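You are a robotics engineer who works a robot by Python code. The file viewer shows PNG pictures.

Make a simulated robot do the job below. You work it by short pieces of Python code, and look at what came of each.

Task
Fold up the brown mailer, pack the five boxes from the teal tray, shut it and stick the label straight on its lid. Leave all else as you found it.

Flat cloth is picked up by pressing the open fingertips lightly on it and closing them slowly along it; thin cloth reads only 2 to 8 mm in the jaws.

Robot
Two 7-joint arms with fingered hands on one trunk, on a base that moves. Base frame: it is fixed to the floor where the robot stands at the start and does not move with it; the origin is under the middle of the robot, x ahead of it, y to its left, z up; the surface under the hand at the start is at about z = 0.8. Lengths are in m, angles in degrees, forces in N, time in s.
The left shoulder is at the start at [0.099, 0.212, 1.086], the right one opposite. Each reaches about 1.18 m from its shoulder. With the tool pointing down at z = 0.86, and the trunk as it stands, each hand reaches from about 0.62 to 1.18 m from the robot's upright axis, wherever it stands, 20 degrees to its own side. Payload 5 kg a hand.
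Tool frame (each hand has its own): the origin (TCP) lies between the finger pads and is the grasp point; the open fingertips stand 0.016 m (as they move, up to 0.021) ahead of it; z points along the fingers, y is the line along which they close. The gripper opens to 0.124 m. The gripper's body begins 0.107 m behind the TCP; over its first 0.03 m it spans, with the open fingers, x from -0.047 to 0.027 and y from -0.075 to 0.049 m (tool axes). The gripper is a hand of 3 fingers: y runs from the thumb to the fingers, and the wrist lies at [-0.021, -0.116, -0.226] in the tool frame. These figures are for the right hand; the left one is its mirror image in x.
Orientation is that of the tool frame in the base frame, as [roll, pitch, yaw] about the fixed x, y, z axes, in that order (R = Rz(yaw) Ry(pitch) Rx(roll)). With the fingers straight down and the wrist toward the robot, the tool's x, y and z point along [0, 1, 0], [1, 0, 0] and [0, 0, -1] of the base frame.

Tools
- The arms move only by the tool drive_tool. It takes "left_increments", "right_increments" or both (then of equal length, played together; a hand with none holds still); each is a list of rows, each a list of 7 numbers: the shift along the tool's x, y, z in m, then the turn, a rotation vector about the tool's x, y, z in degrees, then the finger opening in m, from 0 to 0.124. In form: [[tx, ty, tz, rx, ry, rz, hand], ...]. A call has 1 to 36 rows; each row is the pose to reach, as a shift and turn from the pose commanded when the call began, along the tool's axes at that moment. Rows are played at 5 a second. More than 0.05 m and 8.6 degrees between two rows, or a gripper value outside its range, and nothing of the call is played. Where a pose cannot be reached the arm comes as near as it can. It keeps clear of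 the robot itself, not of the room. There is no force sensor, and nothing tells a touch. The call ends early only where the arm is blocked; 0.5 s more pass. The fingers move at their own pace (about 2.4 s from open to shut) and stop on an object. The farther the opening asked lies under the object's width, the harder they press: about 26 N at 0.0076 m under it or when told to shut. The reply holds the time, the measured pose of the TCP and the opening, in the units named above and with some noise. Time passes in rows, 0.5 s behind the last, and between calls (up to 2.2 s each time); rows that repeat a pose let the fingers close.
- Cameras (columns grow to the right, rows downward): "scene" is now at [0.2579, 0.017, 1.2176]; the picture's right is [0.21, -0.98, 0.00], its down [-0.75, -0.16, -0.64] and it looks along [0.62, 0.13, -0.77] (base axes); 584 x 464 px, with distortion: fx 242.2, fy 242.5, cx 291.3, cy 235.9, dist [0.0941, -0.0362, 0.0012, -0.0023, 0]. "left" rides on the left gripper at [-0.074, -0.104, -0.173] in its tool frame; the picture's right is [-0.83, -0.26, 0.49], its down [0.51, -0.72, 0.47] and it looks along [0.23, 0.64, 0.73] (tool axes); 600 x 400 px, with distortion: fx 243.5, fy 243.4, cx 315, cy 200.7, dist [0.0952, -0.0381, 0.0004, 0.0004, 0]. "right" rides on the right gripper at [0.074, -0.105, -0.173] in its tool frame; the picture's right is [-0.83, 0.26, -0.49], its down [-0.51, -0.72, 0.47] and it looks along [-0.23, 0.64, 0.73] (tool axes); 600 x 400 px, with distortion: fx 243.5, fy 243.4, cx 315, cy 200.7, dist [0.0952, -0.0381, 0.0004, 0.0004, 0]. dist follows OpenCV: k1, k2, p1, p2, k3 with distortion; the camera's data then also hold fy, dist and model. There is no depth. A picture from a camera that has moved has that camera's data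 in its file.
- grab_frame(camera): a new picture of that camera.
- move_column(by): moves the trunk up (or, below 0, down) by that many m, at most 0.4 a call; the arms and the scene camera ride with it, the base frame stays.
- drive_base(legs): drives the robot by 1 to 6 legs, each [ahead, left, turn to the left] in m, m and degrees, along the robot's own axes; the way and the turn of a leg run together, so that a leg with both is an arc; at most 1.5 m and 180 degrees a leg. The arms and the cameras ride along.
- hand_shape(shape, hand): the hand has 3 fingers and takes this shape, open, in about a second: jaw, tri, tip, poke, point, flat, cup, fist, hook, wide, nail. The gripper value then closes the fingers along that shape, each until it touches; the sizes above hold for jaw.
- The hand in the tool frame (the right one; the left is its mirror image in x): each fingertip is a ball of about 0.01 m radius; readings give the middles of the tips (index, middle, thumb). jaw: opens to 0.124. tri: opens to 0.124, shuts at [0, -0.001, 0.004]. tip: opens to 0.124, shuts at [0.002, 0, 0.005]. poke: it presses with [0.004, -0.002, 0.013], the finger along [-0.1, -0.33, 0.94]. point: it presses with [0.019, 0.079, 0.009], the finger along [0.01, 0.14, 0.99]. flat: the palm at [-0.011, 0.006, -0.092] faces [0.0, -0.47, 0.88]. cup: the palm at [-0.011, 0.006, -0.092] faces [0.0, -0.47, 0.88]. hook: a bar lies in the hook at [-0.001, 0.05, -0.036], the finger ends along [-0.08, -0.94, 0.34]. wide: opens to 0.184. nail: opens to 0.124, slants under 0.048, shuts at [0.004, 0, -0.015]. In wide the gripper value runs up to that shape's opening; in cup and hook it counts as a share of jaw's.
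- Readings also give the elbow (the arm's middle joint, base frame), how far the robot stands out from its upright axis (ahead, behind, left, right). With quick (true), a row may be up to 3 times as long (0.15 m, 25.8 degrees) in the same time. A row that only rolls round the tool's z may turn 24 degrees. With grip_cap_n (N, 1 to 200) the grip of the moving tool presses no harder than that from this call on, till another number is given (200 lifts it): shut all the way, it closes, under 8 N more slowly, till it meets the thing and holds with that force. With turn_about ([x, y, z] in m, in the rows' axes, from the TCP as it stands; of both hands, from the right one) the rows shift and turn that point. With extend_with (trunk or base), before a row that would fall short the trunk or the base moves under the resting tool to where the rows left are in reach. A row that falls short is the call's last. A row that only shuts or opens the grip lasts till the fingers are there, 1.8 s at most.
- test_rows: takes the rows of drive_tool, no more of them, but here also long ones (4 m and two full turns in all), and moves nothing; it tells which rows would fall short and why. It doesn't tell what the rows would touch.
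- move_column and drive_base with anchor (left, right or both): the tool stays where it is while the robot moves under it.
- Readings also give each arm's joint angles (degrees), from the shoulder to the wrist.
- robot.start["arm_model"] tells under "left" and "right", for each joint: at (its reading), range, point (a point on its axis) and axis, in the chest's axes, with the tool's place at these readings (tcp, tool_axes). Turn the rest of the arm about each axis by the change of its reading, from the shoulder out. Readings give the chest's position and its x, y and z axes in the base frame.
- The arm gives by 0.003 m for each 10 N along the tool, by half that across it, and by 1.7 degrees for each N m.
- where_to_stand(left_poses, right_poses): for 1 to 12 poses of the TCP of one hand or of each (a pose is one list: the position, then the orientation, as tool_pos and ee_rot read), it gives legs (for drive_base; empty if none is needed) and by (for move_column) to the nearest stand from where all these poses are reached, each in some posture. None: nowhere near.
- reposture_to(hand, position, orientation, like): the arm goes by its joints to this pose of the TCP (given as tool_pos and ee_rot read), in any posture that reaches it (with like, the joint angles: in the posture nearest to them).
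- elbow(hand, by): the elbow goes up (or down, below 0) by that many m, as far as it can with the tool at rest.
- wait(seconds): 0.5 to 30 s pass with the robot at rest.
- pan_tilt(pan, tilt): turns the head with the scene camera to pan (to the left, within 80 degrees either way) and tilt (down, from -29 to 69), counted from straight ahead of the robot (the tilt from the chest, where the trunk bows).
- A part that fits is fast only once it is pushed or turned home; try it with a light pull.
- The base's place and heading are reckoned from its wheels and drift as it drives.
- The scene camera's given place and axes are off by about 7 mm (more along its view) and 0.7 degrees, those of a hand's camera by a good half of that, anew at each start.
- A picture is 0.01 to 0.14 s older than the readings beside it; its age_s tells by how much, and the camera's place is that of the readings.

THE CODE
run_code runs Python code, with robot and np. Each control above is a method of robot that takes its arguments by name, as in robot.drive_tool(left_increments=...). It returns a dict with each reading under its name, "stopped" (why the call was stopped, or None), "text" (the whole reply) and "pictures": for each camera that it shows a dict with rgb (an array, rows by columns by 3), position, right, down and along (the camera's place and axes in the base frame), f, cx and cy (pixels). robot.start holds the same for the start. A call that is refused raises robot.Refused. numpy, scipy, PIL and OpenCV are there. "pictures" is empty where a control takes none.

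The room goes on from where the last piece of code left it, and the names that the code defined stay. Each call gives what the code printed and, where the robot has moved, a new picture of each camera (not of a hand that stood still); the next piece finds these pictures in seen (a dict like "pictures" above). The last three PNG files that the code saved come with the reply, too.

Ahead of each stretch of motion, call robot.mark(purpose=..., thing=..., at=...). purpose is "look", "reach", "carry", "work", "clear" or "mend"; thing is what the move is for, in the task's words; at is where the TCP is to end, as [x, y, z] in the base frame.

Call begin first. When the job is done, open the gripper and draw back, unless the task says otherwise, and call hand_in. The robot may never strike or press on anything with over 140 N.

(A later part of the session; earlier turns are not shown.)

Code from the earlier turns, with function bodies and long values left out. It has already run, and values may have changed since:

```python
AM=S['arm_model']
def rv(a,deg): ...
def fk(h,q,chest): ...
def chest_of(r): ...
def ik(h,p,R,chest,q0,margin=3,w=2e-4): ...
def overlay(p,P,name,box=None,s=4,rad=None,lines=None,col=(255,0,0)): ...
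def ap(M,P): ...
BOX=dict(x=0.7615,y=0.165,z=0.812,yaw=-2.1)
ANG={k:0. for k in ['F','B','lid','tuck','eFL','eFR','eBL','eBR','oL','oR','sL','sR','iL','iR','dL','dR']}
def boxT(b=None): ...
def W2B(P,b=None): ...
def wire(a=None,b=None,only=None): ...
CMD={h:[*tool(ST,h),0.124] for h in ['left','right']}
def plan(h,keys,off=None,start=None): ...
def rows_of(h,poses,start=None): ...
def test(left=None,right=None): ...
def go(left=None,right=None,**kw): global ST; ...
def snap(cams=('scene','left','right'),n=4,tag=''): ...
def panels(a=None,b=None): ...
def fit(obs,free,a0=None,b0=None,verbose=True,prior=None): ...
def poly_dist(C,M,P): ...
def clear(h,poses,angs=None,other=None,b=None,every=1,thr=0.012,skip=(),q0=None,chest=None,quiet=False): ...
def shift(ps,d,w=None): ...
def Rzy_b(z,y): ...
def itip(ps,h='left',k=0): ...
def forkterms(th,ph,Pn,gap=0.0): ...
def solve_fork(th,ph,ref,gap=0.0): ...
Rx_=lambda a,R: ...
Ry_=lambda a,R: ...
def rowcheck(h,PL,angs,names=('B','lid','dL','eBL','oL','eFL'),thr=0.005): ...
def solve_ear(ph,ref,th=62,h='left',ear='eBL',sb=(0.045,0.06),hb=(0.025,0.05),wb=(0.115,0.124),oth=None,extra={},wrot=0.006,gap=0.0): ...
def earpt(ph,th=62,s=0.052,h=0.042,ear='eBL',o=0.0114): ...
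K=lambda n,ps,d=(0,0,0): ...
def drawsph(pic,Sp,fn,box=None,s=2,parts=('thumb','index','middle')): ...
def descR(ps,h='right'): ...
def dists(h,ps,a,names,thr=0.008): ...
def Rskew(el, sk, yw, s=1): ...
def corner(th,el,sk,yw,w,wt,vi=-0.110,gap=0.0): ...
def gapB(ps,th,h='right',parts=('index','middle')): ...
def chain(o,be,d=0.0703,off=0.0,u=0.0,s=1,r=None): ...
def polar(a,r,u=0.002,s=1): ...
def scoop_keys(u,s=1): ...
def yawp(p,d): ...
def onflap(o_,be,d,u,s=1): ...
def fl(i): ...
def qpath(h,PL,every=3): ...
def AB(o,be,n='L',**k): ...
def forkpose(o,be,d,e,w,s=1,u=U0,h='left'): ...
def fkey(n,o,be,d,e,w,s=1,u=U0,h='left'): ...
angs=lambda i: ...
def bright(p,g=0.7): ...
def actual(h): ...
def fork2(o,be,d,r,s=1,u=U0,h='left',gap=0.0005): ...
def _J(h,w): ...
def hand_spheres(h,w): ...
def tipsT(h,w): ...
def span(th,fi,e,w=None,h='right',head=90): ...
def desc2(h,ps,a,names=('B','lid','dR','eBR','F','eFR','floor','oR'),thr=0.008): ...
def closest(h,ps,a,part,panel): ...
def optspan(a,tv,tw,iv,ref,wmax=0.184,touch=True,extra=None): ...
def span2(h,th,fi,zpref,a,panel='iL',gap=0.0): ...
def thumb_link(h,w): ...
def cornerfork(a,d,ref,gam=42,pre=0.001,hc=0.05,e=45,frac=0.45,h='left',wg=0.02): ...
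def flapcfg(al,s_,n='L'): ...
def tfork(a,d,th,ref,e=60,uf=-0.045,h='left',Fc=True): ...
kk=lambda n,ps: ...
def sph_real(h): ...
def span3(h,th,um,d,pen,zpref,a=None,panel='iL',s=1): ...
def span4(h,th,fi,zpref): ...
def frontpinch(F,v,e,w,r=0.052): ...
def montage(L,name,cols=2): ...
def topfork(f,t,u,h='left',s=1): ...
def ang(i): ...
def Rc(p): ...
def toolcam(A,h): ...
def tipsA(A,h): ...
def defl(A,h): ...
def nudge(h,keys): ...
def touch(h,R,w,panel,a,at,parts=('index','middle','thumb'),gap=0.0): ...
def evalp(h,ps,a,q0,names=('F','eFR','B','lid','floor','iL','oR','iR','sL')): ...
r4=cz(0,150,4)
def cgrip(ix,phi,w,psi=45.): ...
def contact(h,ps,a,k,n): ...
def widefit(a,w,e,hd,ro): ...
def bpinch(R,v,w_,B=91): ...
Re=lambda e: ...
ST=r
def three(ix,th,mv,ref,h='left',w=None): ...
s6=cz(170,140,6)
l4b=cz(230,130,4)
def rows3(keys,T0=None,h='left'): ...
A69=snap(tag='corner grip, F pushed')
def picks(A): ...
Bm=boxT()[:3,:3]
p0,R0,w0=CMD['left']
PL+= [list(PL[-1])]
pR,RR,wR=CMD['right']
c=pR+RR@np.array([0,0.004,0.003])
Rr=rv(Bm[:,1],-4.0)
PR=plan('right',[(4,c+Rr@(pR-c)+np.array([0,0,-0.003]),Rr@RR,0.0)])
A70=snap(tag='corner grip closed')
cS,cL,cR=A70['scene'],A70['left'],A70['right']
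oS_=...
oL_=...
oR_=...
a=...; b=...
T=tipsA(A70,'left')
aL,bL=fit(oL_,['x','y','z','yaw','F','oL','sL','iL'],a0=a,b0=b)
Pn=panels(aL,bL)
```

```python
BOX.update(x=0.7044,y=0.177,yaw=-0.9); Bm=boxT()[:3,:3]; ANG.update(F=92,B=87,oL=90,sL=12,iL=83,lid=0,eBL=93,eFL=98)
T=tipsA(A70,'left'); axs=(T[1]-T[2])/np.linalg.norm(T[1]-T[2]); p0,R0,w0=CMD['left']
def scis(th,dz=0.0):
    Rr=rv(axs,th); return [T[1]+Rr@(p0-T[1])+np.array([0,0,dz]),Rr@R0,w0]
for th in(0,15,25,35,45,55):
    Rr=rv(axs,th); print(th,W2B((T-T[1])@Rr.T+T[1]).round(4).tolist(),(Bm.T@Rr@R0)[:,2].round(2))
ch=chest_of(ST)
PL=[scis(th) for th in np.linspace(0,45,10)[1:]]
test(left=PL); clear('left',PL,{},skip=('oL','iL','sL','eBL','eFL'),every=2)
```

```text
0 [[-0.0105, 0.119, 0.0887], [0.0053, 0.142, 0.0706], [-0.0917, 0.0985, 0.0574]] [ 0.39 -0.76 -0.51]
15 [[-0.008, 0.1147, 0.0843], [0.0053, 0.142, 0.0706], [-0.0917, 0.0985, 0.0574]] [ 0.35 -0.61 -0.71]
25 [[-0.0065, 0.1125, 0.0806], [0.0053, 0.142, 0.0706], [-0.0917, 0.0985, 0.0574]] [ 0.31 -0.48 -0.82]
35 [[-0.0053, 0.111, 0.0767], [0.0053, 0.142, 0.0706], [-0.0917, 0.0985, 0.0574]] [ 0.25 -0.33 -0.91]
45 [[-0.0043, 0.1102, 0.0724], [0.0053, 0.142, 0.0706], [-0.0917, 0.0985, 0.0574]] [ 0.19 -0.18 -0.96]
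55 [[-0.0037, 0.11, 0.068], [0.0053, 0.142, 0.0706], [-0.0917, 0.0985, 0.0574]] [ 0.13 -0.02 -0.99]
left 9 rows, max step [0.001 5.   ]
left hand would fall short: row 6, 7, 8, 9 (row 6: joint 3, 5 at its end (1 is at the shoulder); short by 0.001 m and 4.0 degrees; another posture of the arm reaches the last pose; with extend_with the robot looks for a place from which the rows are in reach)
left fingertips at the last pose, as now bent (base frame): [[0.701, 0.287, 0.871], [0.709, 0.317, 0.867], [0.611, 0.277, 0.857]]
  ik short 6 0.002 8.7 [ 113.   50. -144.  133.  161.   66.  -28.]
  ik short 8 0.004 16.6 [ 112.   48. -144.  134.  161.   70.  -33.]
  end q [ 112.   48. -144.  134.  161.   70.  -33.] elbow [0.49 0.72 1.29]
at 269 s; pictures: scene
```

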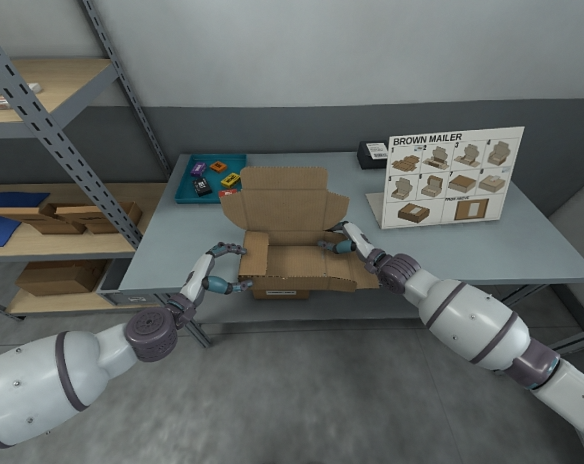

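```python
def postures(h,ps,ch,n=150,seed=0):
    rg=np.array(AM[h]['range']); rs=np.random.RandomState(seed); out=[]
    for k in range(n):
        q,e,ea=ik(h,ps[0],ps[1],ch,rs.uniform(rg[:,0],rg[:,1]),margin=1,w=2e-5)
        if e<1e-3 and ea<0.3: out.append(np.r_[q,fk(h,q,ch)[2][3]])
    return np.array(out)
for th in(0,25,45):
    O=postures('left',scis(th),ch,60); O=O[np.lexsort((O[:,9],O[:,5]>0))]; print(th); 
    for o in O[::max(1,len(O)//16)]: print('  ',o[:7].round().astype(int),o[7:].round(2))
```

```text
0
   [  2  -3  11 125  54 -49   5] [0.04 0.36 0.84]
   [  3  -7  15 125  55 -54   1] [0.05 0.32 0.84]
   [  0   9   5 125  52 -40  15] [0.03 0.45 0.85]
   [  0  16   0 125  49 -33  24] [0.03 0.51 0.87]
   [  0  20  -2 125  46 -30  29] [0.03 0.53 0.87]
   [  0  23  -4 125  43 -28  34] [0.04 0.56 0.88]
   [  1  32 -10 125  32 -22  51] [0.06 0.62 0.91]
   [ 11  52 -30 125 -22 -20 118] [0.14 0.74 1.  ]
   [ 22  60 -45 125 -39 -25 143] [0.19 0.77 1.05]
   [ 50  67 -78 125 -51 -36 164] [0.27 0.8  1.12]
   [ 105   54 -146  125  -54  -61 -171] [0.44 0.75 1.26]
   [ 105   54 -146  125  -54  -61 -171] [0.44 0.75 1.26]
   [ 105   54 -146  125  -54  -61 -171] [0.44 0.75 1.26]
   [   1    5    7  125 -127   42 -168] [0.03 0.42 0.85]
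   [   0   18   -1  125 -132   32 -154] [0.03 0.52 0.87]
   [   2   32  -10  125 -149   22 -128] [0.06 0.62 0.91]
   [   3   37  -14  125 -160   20 -113] [0.07 0.65 0.93]
   [   3   38  -15  125 -163   19 -109] [0.08 0.66 0.93]
   [ 18  58 -40 125 144  23 -43] [0.17 0.76 1.03]
   [ 21  59 -43 125 142  25 -39] [0.18 0.77 1.04]
   [ 28  62 -53 125 136  28 -30] [0.21 0.78 1.07]
   [ 45  66 -73 125 130  35 -18] [0.26 0.8  1.11]
   [-65 139  18 125 129  74  19] [0.52 0.68 1.31]
25
   [  6   1   2 133  18 -63  21] [0.07 0.38 0.84]
   [  7  -9   7 133  19 -67  10] [0.08 0.3  0.84]
   [  6  13  -5 133  16 -59  35] [0.08 0.48 0.85]
   [  7  21  -9 133  14 -57  44] [0.09 0.54 0.86]
   [  7  22 -10 133  14 -57  46] [0.09 0.54 0.87]
   [  8  23 -11 133  13 -57  48] [0.09 0.55 0.87]
   [ 12  37 -20 133   8 -54  66] [0.13 0.65 0.92]
   [ 22  51 -36 133   1 -52  87] [0.19 0.73 0.99]
   [ 32  57 -48 133  -3 -53  98] [0.23 0.76 1.04]
   [ 59  64 -80 133  -9 -54 118] [0.31 0.79 1.12]
   [ 104   57 -132  133  -16  -60  147] [0.43 0.76 1.26]
   [-60 137  26 133 -19 -65 167] [0.51 0.69 1.34]
   [   6   -6    6  133 -161   66 -167] [0.07 0.32 0.84]
   [   6    8   -2  133 -163   61 -150] [0.07 0.44 0.84]
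   [   6    8   -2  133 -163   61 -150] [0.07 0.44 0.84]
   [   6    8   -2  133 -163   61 -150] [0.07 0.44 0.84]
   [ 109   54 -138  133  163   61  -29] [0.45 0.75 1.28]
   [ 109   54 -138  133  163   61  -29] [0.45 0.75 1.28]
   [-60 137  26 133 161  65 -14] [0.51 0.69 1.34]
45
   [ 12   3  -9 134  -5 -79  25] [0.12 0.39 0.83]
   [ 14  11 -13 134  -3 -80  33] [0.14 0.45 0.84]
   [ 14  11 -13 134  -3 -80  34] [0.14 0.46 0.84]
   [ 11 -10  -2 134  -7 -78  10] [0.11 0.28 0.84]
   [ 15  16 -16 134  -2 -80  39] [0.15 0.49 0.85]
   [ 15  17 -17 134  -2 -80  40] [0.15 0.5  0.85]
   [ 16  18 -17 134  -2 -80  41] [0.15 0.51 0.85]
   [ 16  19 -18 134  -2 -80  43] [0.16 0.52 0.85]
   [ 17  20 -19 134  -2 -80  44] [0.16 0.53 0.85]
   [ 11 -22   4 134  -8 -76  -2] [0.12 0.2  0.86]
   [ 18  24 -22 134  -1 -81  48] [0.17 0.56 0.87]
   [ 20  27 -24 134   0 -81  52] [0.18 0.58 0.88]
   [ 26  37 -34 134   2 -80  65] [0.23 0.65 0.92]
   [ 28  39 -36 134   2 -80  67] [0.23 0.66 0.93]
   [ 34  45 -44 134   3 -80  75] [0.27 0.69 0.97]
   [ 38  47 -49 134   4 -80  79] [0.28 0.71 0.99]
   [ 63  55 -77 134   7 -78  98] [0.36 0.75 1.09]
   [  87   55 -104  134    8  -76  113] [0.43 0.75 1.18]
   [ 114   45 -136  134    9  -73  135] [0.51 0.69 1.31]
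   [ 117   42 -140  134    9  -72  139] [0.52 0.68 1.33]
   [-58 142  34 134   9 -71 145] [0.54 0.65 1.36]
   [-56 145  31 134   9 -71 149] [0.55 0.63 1.38]
   [-56 146  31 134   9 -71 149] [0.55 0.63 1.38]
at 269 s; pictures: none, as the robot has not moved
```

```python
print(robot.start['chest position'],robot.start['chest axes'])
def chest_at(dx=0,dy=0,dyaw=0,dz=0):
    b0=np.array([0.1011,0.1593,0]); cp,cR_=ch
    # column: interpolate from the three known heights
    zs=[robot.start['chest position'][2],1.2409,1.3135]; xs=[robot.start['chest position'][0],0.0556,0.0348]; ts=[np.degrees(np.arcsin(-robot.start['chest axes'][0][2])),27.7,20.3]
    z=cp[2]+dz; x=np.polyval(np.polyfit(zs,xs,2),z); t=np.polyval(np.polyfit(zs,ts,2),z)
    Rz=rv([0,0,1],dyaw+1e-9); return b0+np.array([dx,dy,0])+Rz@np.array([x,0.002,z]),Rz@rv([0,1,0],t)
qL=np.array(ST['left_joint angles']); qR=np.array(ST['right_joint angles'])
def track(h,poses,c,q,margin=3):
    out=[]
    for ps in poses:
        q,e,ea=ik(h,ps[0],ps[1],c,q,margin=margin); out.append((q,e,ea))
    return out
path=[scis(t,-0.006*t/50) for t in(0,10,20,30,40,50)]
for kw in [dict(),dict(dx=-.15),dict(dx=.1),dict(dy=.15),dict(dy=-.15),dict(dy=-.3),dict(dyaw=20),dict(dyaw=-20),dict(dz=-.15),dict(dz=.06),dict(dy=.3),dict(dy=.15,dyaw=-20),dict(dy=-.15,dx=-.15)]:
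    c=chest_at(**kw); q=qL
    for f in(0.25,0.5,0.75,1): q,_,_=ik('left',path[0][0],path[0][1],chest_at(**{k:v*f for k,v in kw.items()}),q)
    O=track('left',path,c,q); print(kw,[round(o[2]) for o in O],O[0][0].round(),O[-1][0].round())
```

```text
[0.0829, -0.0007, 1.0976] [[0.8074, 0.0, -0.59], [0.0, 1.0, 0.0], [0.59, 0.0, 0.8074]]
{} [0, 0, 0, 4, 12, 4] [ 28.  62. -52. 125. 136.  28. -30.] [  11.  -12.   -6.  133.  161.   79. -169.]
{'dx': -0.15} [0, 0, 0, 8, 16, 24] [ 47.  55. -59. 109. 150.  21. -37.] [ 117.   41. -144.  115.  161.   51.  -26.]
{'dx': 0.1} [0, 0, 0, 5, 9, 6] [ 15.  67. -51. 133. 122.  34. -23.] [   4.   -3.  -13.  141.  161.   86. -160.]
{'dy': 0.15} [0, 0, 3, 5, 0, 0] [ 37.  46. -63. 125. 145.  42. -48.] [  14.   -9.  -26.  127.  152.   82. -152.]
{'dy': -0.15} [0, 0, 0, 1, 8, 14] [ 11.  75. -35. 119. 100.  19.  14.] [ 114.   69. -144.  133.  161.   59.  -49.]
{'dy': -0.3} [0, 0, 0, 0, 0, 0] [ 11.  87. -40. 106.  66.  30.  59.] [-31. 133. -10. 125. 161.  43. -18.]
{'dyaw': 20} [0, 0, 0, 7, 15, 23] [ 53.  47. -75. 118. 154.  22. -49.] [ 115.   23. -144.  124.  161.   61.  -28.]
{'dyaw': -20} [0, 0, 0, 0, 8, 6] [  7.  82. -47. 130. 117.  52.   0.] [   7.  -16.   14.  141.  161.   78. -169.]
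{'dz': -0.15} [5, 10, 14, 21, 28, 35] [ 124.   74. -134.  141.  134.   43.   -6.] [ 142.   68. -144.  141.  161.   40.  -40.]
{'dz': 0.06} [0, 0, 0, 2, 10, 4] [ 19.  57. -52. 116. 126.  24. -23.] [   2.  -14.   -4.  125.  161.   70. -169.]
{'dy': 0.3} [0, 0, 0, 0, 0, 0] [ 40.  27. -69. 118. 145.  51. -57.] [  41.    3.  -58.  114.  159.   99. -113.]
{'dy': 0.15, 'dyaw': -20} [0, 0, 0, 3, 0, 0] [ 19.  60. -50. 131. 133.  52. -30.] [   8.  -11.   -7.  136.  151.   81. -153.]
{'dy': -0.15, 'dx': -0.15} [0, 0, 0, 3, 11, 18] [ 32.  61. -38. 103. 134.   3. -21.] [ 119.   57. -144.  113.  161.   42.  -35.]
at 269 s; pictures: none, as the robot has not moved
```

```python
ch=chest_of(ST)
def scis2(tu,th,dz=0.0,dv=0.0):
    Rr=rv(Bm[:,0],tu+1e-9)@rv(axs,th+1e-9); return [T[1]+Rr@(p0-T[1])+Bm@np.array([0,dv,dz]),Rr@R0,w0],W2B((T-T[1])@Rr.T+T[1])+np.array([0,dv,dz])
for tu,th in((20,0),(30,0),(38,0),(45,0),(55,-15),(60,-25),(20,20)):
    ps,TT=scis2(tu,th); O=track('left',[scis2(tu*f,th*f)[0] for f in np.linspace(0,1,7)],ch,qL)
    print(tu,th,TT.round(3).tolist(),(Bm.T@ps[1])[:,2].round(2),[round(o[2]) for o in O],O[-1][0].round())
    print('   ',robot.test_rows(left_increments=rows_of('left',[scis2(tu*f,th*f)[0] for f in np.linspace(0,1,11)[1:]]))['text'].split('\n')[0][:170])
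```

```text
20 0 [[-0.01, 0.114, 0.08], [0.005, 0.142, 0.071], [-0.092, 0.106, 0.043]] [ 0.39 -0.54 -0.74] [0, 0, 0, 0, 0, 0, 0] [ 40.  64. -64. 130. 154.  42. -60.]
    every row is in reach
30 0 [[-0.01, 0.113, 0.075], [0.005, 0.142, 0.071], [-0.092, 0.111, 0.037]] [ 0.39 -0.41 -0.83] [0, 0, 0, 0, 0, 0, 0] [ 44.  63. -68. 131. 160.  50. -72.]
    every row is in reach
38 0 [[-0.01, 0.113, 0.071], [0.005, 0.142, 0.071], [-0.092, 0.116, 0.033]] [ 0.39 -0.29 -0.87] [0, 0, 0, 0, 0, 0, 0] [ 58.  62. -83. 132. 161.  58. -74.]
    every row is in reach
45 0 [[-0.01, 0.113, 0.067], [0.005, 0.142, 0.071], [-0.092, 0.121, 0.03]] [ 0.39 -0.18 -0.9 ] [0, 0, 0, 0, 0, 0, 0] [  95.   56. -125.  133.  161.   70.  -60.]
    every row is in reach
55 -15 [[-0.013, 0.114, 0.068], [0.005, 0.142, 0.071], [-0.092, 0.128, 0.027]] [ 0.41 -0.27 -0.87] [0, 0, 0, 0, 0, 0, 0] [ 47.  63. -71. 131. 159.  50. -83.]
    every row is in reach
60 -25 [[-0.015, 0.116, 0.07], [0.005, 0.142, 0.071], [-0.092, 0.132, 0.026]] [ 0.4  -0.36 -0.84] [0, 0, 0, 0, 0, 0, 0] [ 45.  65. -69. 129. 155.  41. -77.]
    every row is in reach
20 20 [[-0.007, 0.111, 0.072], [0.005, 0.142, 0.071], [-0.092, 0.106, 0.043]] [ 0.33 -0.25 -0.91] [0, 0, 0, 0, 0, 2, 5] [  93.   56. -123.  133.  161.   70.  -51.]
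    left hand would fall short: row 9, 10 (row 9: joint 5 at its end (1 is at the shoulder); short by 0.001 m and 4.0 degrees; another posture of the arm reaches the last pos
at 269 s; pictures: scene
```

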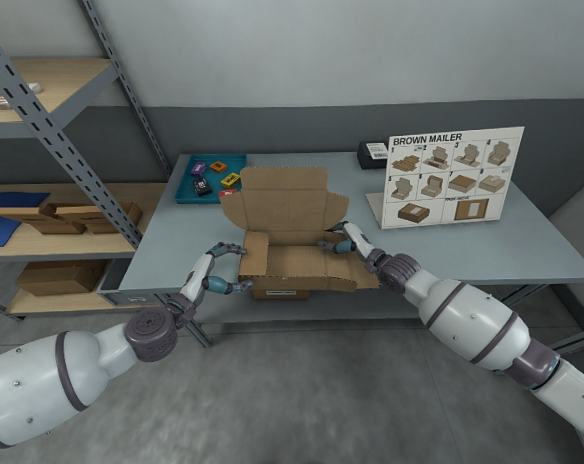

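```python
PL=[scis2(24*f,0)[0] for f in (0.12,0.3,0.5,0.7,0.88,1.0)]
robot.mark(purpose='work',thing='left inner wall of the brown mailer',at=[float(x) for x in PL[-1][0]])
go(left=PL)
A71=snap(tag='scissor 24')
print(W2B(tipsA(A71,'left')).round(4).tolist(), ST['left_fingertips'],defl(A71,'left'),defl(A71,'right'))
picks(A71); overlay(bright(A71['left']),None,'b.png',(230,130,540,400),4); pass
```

```text
left pos [0.6543 0.2966 0.865 ] err mm [1.2 2.8 7. ] rot err [-0.4 -1.1  0.8] w 0.0804 jaw q [ 42.  64. -66. 131. 155.  46. -63.] elb [0.26 0.79 1.09]
right pos [0.7791 0.0594 0.8268] err mm [ 0.6 -1.4 -1. ] rot err [ 0.6  0.5 -0.6] w 0.0071 jaw q [ 34.  46. -42. 103.  37.  -6.  55.] elb [ 0.26 -0.38  0.97]
t 270.6 stopped None
["left joints allow a turn about the tool's z of: [310.0, -10.0]"]
[[-0.0079, 0.1143, 0.0816], [-0.0035, 0.139, 0.0708], [-0.0964, 0.1065, 0.0405]] [[-0.0099, 0.0492, 0.0055], [0.0171, 0.0533, 0.0036], [-0.0005, -0.0482, 0.0042]] (array([-1.2,  1.1,  6.7]), array([-0.2, -1.2,  0.7])) (array([ 2.3, -1.8,  1.9]), array([ 0.6,  0.5, -0.6]))
at 271 s; pictures: scene, left, a.png, c.png, b.png
```

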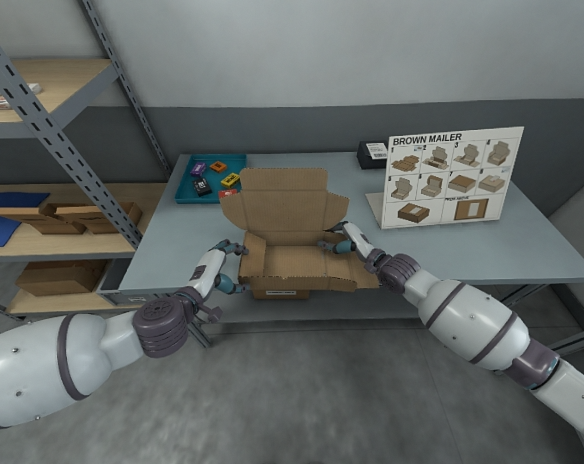

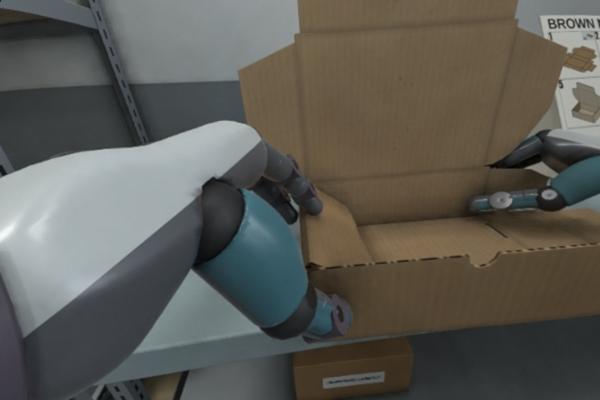

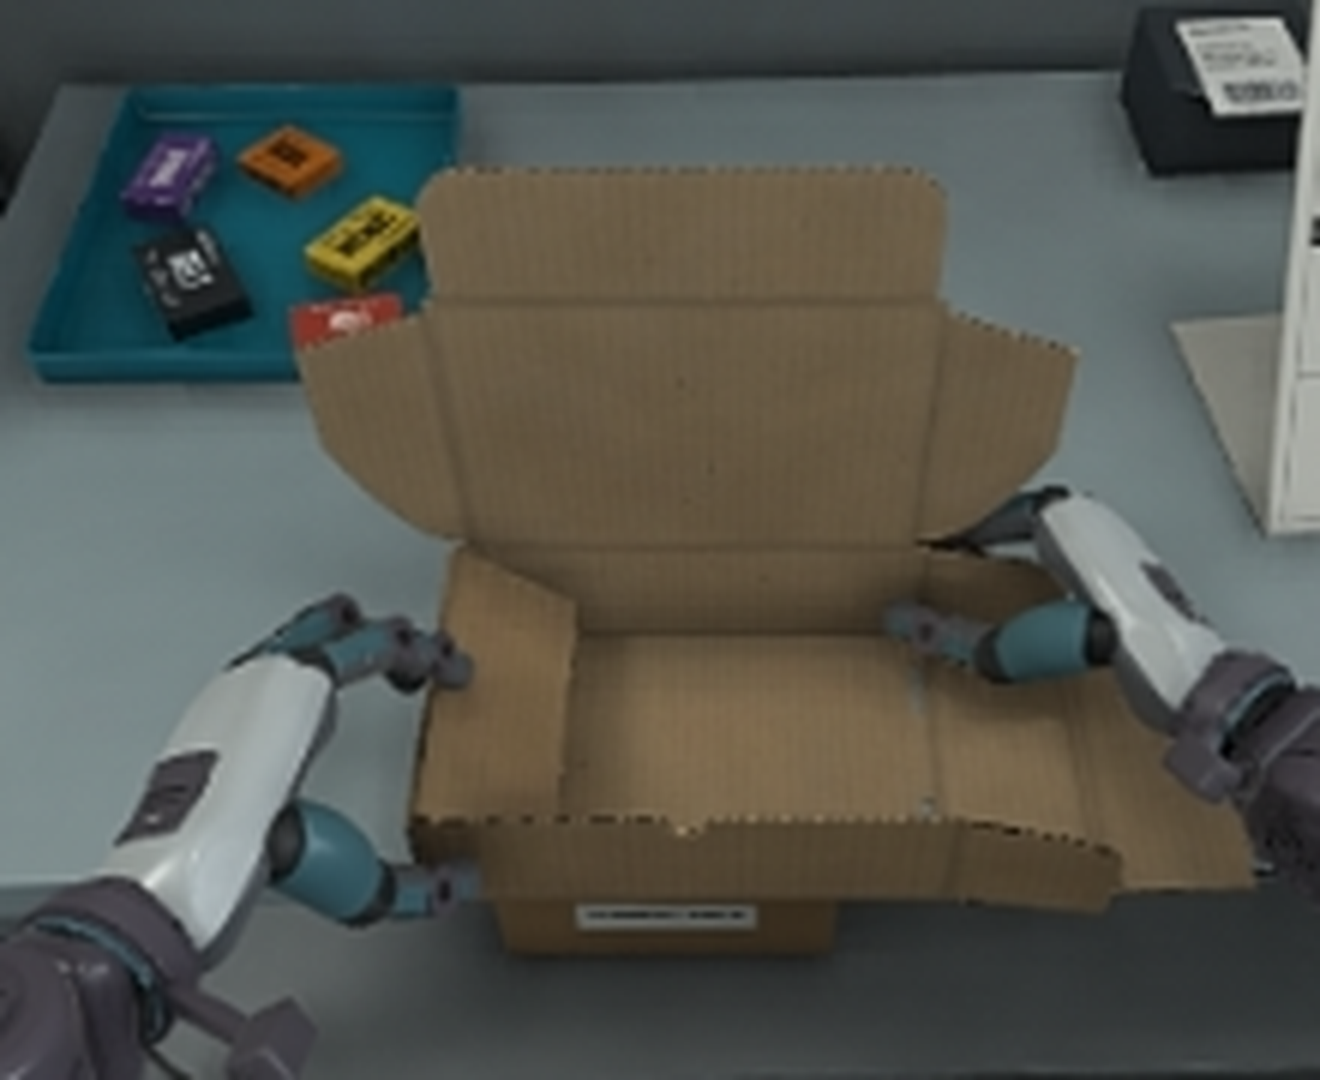

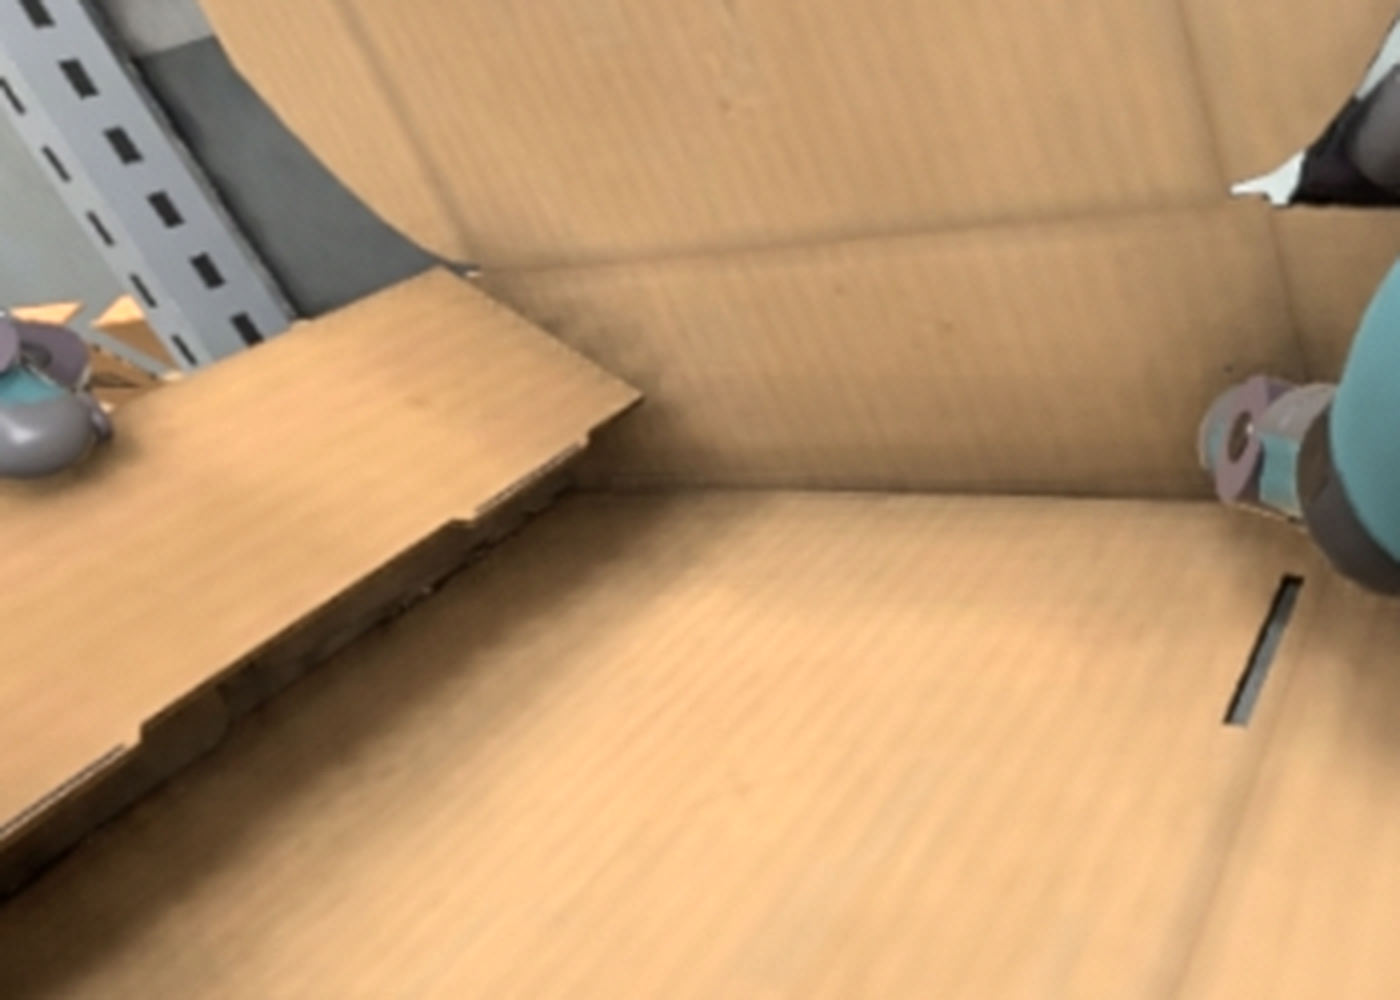

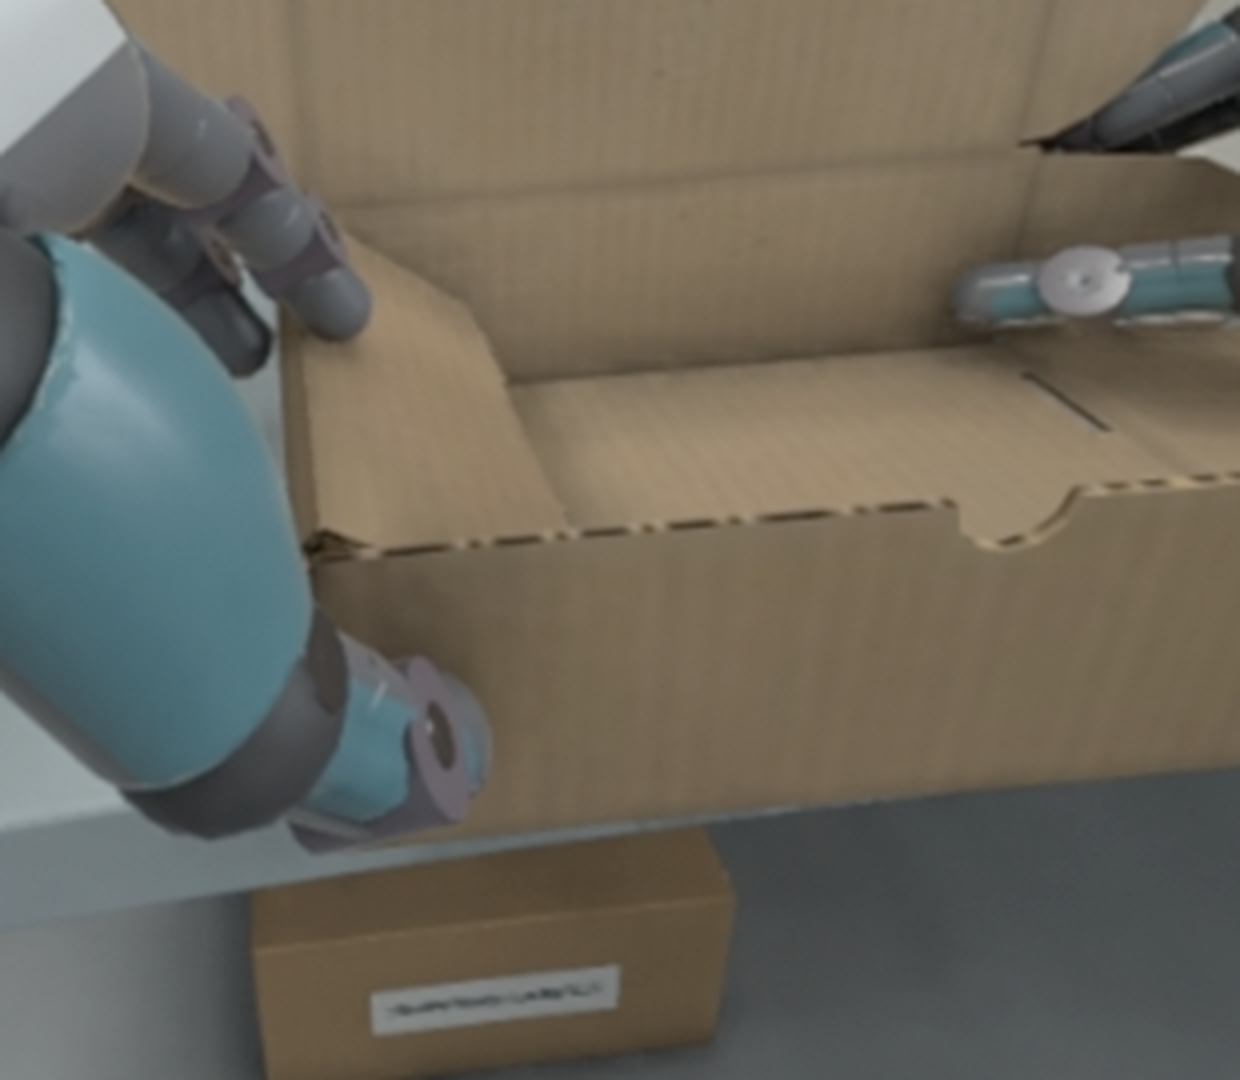

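```python
cS,cL,cR=A71['scene'],A71['left'],A71['right']
oS_=[(cS,'dL',(.286,.181),s6(293,349)),(cS,'dR',(.286,-.181),s6(1080,350)),(cS,'lid',(.315,.118),s6(426,301)),(cS,'lid',(.315,-.118),s6(945,298)),
(cS,'iL',(.0757,.2793,-.0014),s6(577,603)),(cS,'floor',(-.0265,-.1225),s6(927,798)),(cS,'F',(-.155,-.1262,-.0014),s6(957,820))]
oL_=[(cL,'iL',(.0757,.2793,-.0028),l4b(465,302)),(cL,'iL',(-.079,.209,-.0028),l4b(322,531)),(cL,'iL',((-.0757,.2793,-.0028),(.0757,.2793,-.0028)),l4b(568,522)),(cL,'F',(-.155,.013,-.0014),l4b(957,503)),(cL,'F',(-.155,-.013,-.0014),l4b(1078,489)),(cL,'F',((-.155,.12,-.0014),(-.155,0,-.0014)),l4b(400,550)),(cL,'floor',(.0265,-.1225),l4b(1108,430)),(cL,'floor',(.06,-.1225),l4b(1026,373)),(cL,'lid',(.155,-.118),l4b(1020,145)),(cL,'oL',((.083,.202,-.0028),(-.083,.202,-.0028)),l4b(282,400)),(cL,'oL',((.083,.202,-.0028),(-.083,.202,-.0028)),l4b(300,548)),(cL,'floor',((-.0832,.12,-.0028),(-.0832,-.12,-.0028)),l4b(700,812)),(cL,'floor',((.0804,.12),(.0804,-.12)),l4b(600,377))]
oR_=[(cR,'iL',(.0757,.2793,-.0028),r4(642,393)),(cR,'iL',(.079,.209,-.0028),r4(438,267)),(cR,'floor',(.0265,-.1225),r4(1235,724)),(cR,'floor',(.06,-.1225),r4(1293,577)),(cR,'B',(.155,-.1262),r4(1266,200)),(cR,'floor',((.0804,.12),(.0804,-.12)),r4(1200,502)),(cR,'floor',((.0804,.12),(.0804,-.12)),r4(700,490)),(cR,'iL',(-.029,.2793,-.0028),r4(143,723))]
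a,b=fit(oS_+oL_+oR_,['x','y','yaw','z','roll','pitch','B','lid','F','oL','sL','iL'],a0=dict(oL=90,sL=20,iL=100,B=88,F=90))
T1=tipsA(A71,'left'); Pn=panels(a,b); print(W2B(T1,b).round(4).tolist(),[ (poly_dist(T1,*Pn[n])).round(4) for n in ('oL','iL','F')])
print(W2B(ap(Pn['sL'][0],[[0,.202,-.0014],[0,.209,-.0014]]),b))
im1=overlay(bright(cL,0.55),None,None,(280,190,370,290),10); im2=overlay(bright(cL,0.55),T1,None,(280,190,370,290),10,0.009,lines=wire(a,b)); montage([im1,im2],'b.png')
overlay(bright(cR,0.5),None,'c.png',(0,270,160,400),8)
pass
```

```text
{'x': (np.float64(0.7043), np.float64(0.5)), 'y': (np.float64(0.1757), np.float64(0.5)), 'yaw': (np.float64(-0.8061), np.float64(0.2)), 'z': (np.float64(0.8018), np.float64(0.5)), 'roll': (np.float64(-0.3033), np.float64(0.2)), 'pitch': (np.float64(-1.1173), np.float64(0.3)), 'B': (np.float64(86.6), np.float64(1.1)), 'lid': (np.float64(-0.2), np.float64(1.8)), 'F': (np.float64(92.1), np.float64(0.8)), 'oL': (np.float64(90.5), np.float64(0.9)), 'sL': (np.float64(27.7), np.float64(10.4)), 'iL': (np.float64(97.3), np.float64(9.8))}
res [0.4 0.2 0.7 0.7 1.1 0.5 0.8 1.4 1.2 0.6 5.3 0.7 0.2 1.5 1.3 0.7 1.  1.2 0.1 1.4 0.2 1.3 0.7 0.8 0.4 0.  0.2 3. ]
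[[-0.0061, 0.1151, 0.0832], [-0.0018, 0.1399, 0.0725], [-0.0953, 0.1077, 0.0438]] [array([0.0162, 0.0102, 0.0229]), array([0.0088, 0.0144, 0.0237]), array([0.0726, 0.0772, 0.0137])]
[[-0.      0.1283  0.0716]
 [-0.      0.125   0.0778]]
at 271 s; pictures: b.png, c.png
```

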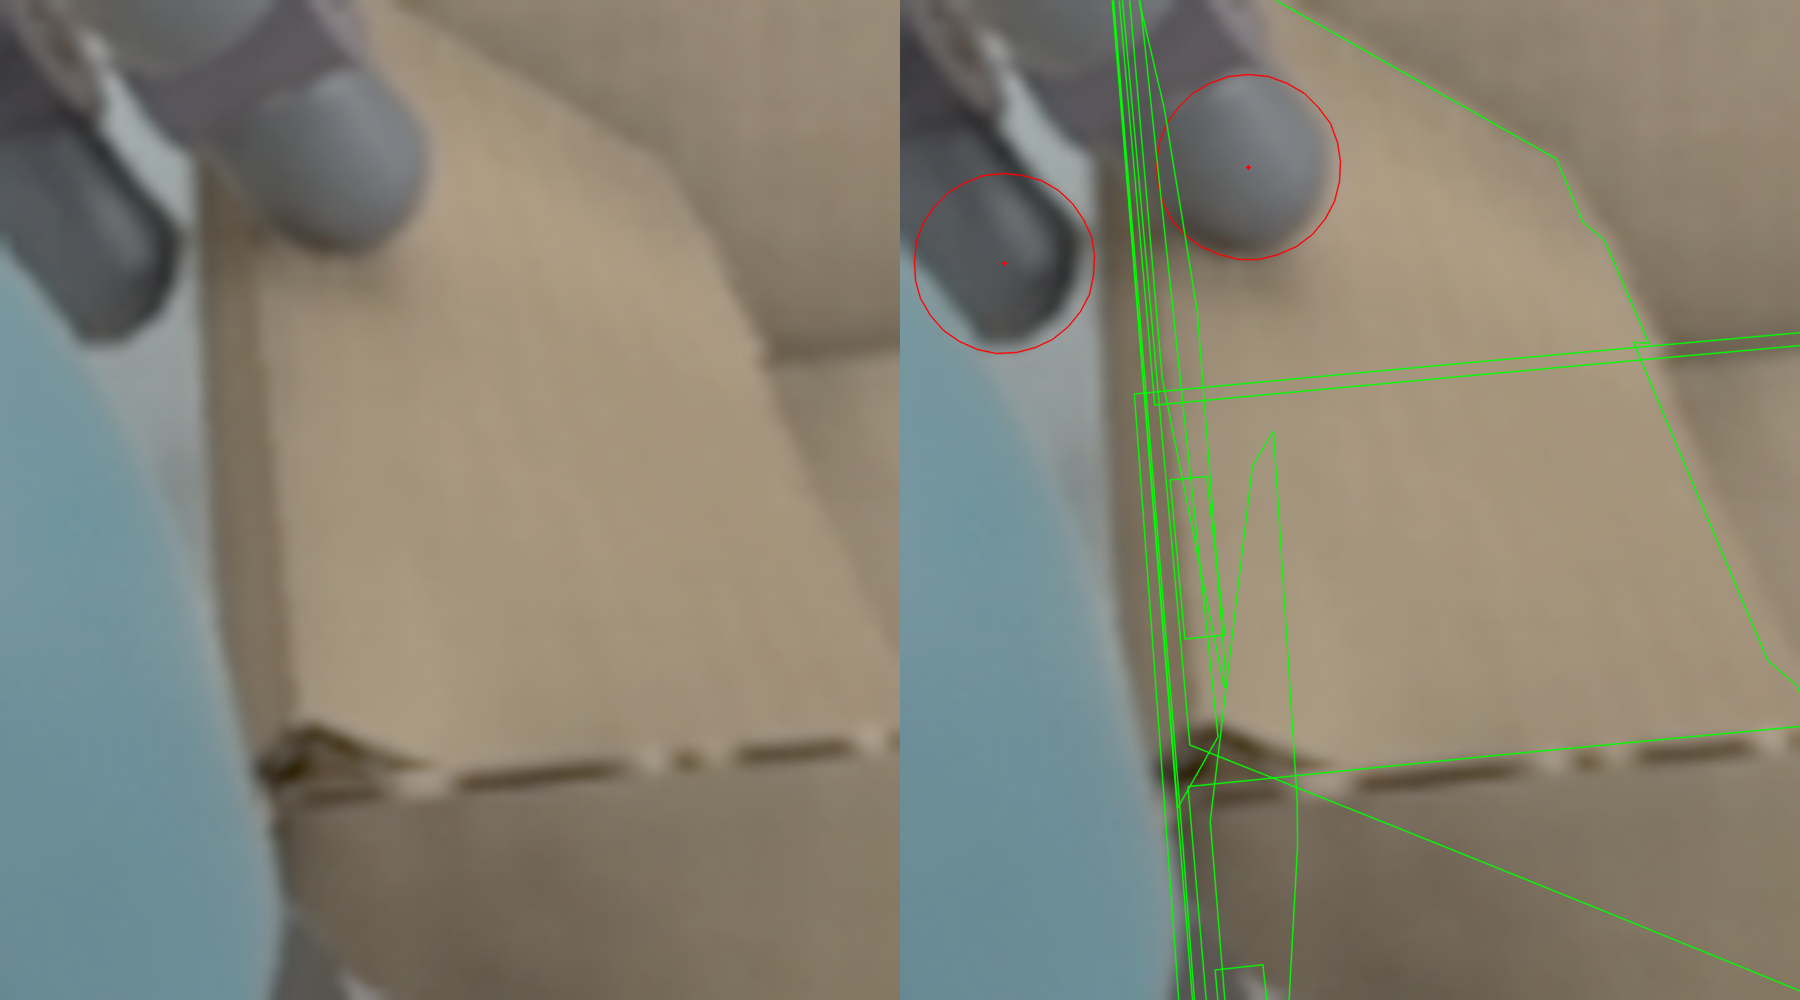

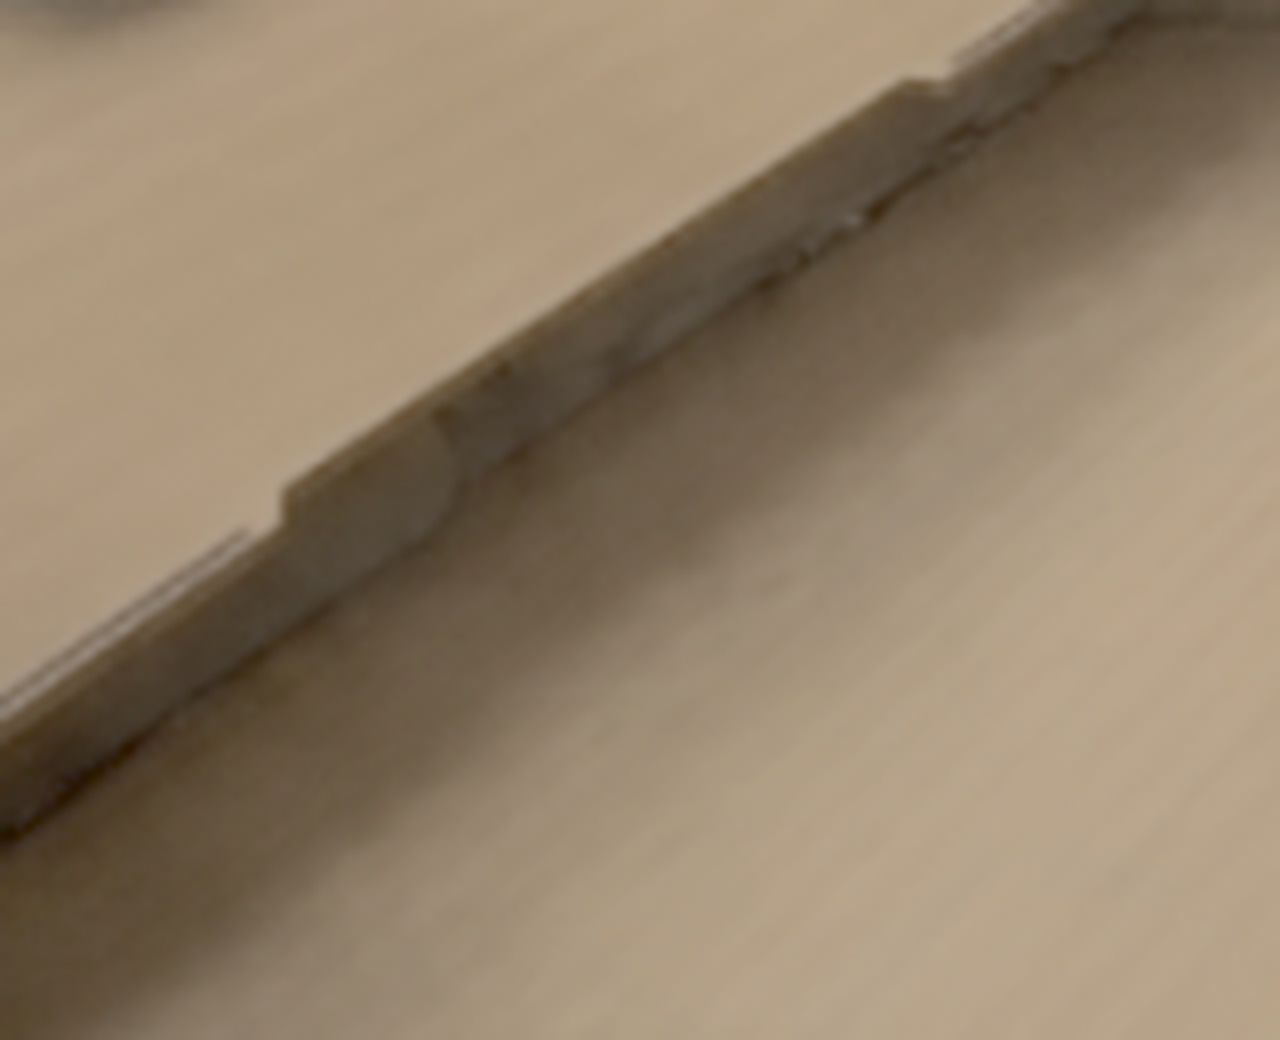

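```python
PL=[scis2(24+18*f,0)[0] for f in (0.15,0.4,0.65,0.87,1.0)]
robot.mark(purpose='work',thing='left inner wall of the brown mailer',at=[float(x) for x in PL[-1][0]])
go(left=PL)
A72=snap(tag='scissor 42')
print(W2B(tipsA(A72,'left')).round(4).tolist(), ST['left_fingertips'],defl(A72,'left'),defl(A72,'right'))
picks(A72); overlay(bright(A72['left']),None,'b.png',(230,130,540,400),4); pass
```

```text
left pos [0.6536 0.298  0.8569] err mm [ 0.4 -1.8  6.2] rot err [-0.3 -0.8  0.2] w 0.0797 jaw q [ 49.  60. -72. 133. 162.  60. -84.] elb [0.29 0.78 1.08]
right pos [0.7789 0.0604 0.8274] err mm [ 0.4 -0.4 -0.4] rot err [ 0.5  0.3 -0.5] w 0.0075 jaw q [ 34.  45. -42. 103.  37.  -6.  55.] elb [ 0.26 -0.38  0.97]
t 272.2 stopped None
["left joints allow a turn about the tool's z of: [300.0, -10.0]"]
[[-0.0061, 0.1107, 0.073], [-0.0049, 0.1369, 0.0674], [-0.0972, 0.1176, 0.0313]] [[-0.0103, 0.0512, 0.0054], [0.0165, 0.051, 0.0047], [0.0005, -0.0487, 0.0035]] (array([-1.2, -2. ,  6.5]), array([-0.4, -0.9,  0.1])) (array([ 1.3, -0.8, -1.2]), array([ 0.7,  0.4, -0.5]))
at 272 s; pictures: scene, left, a.png, c.png, b.png
```

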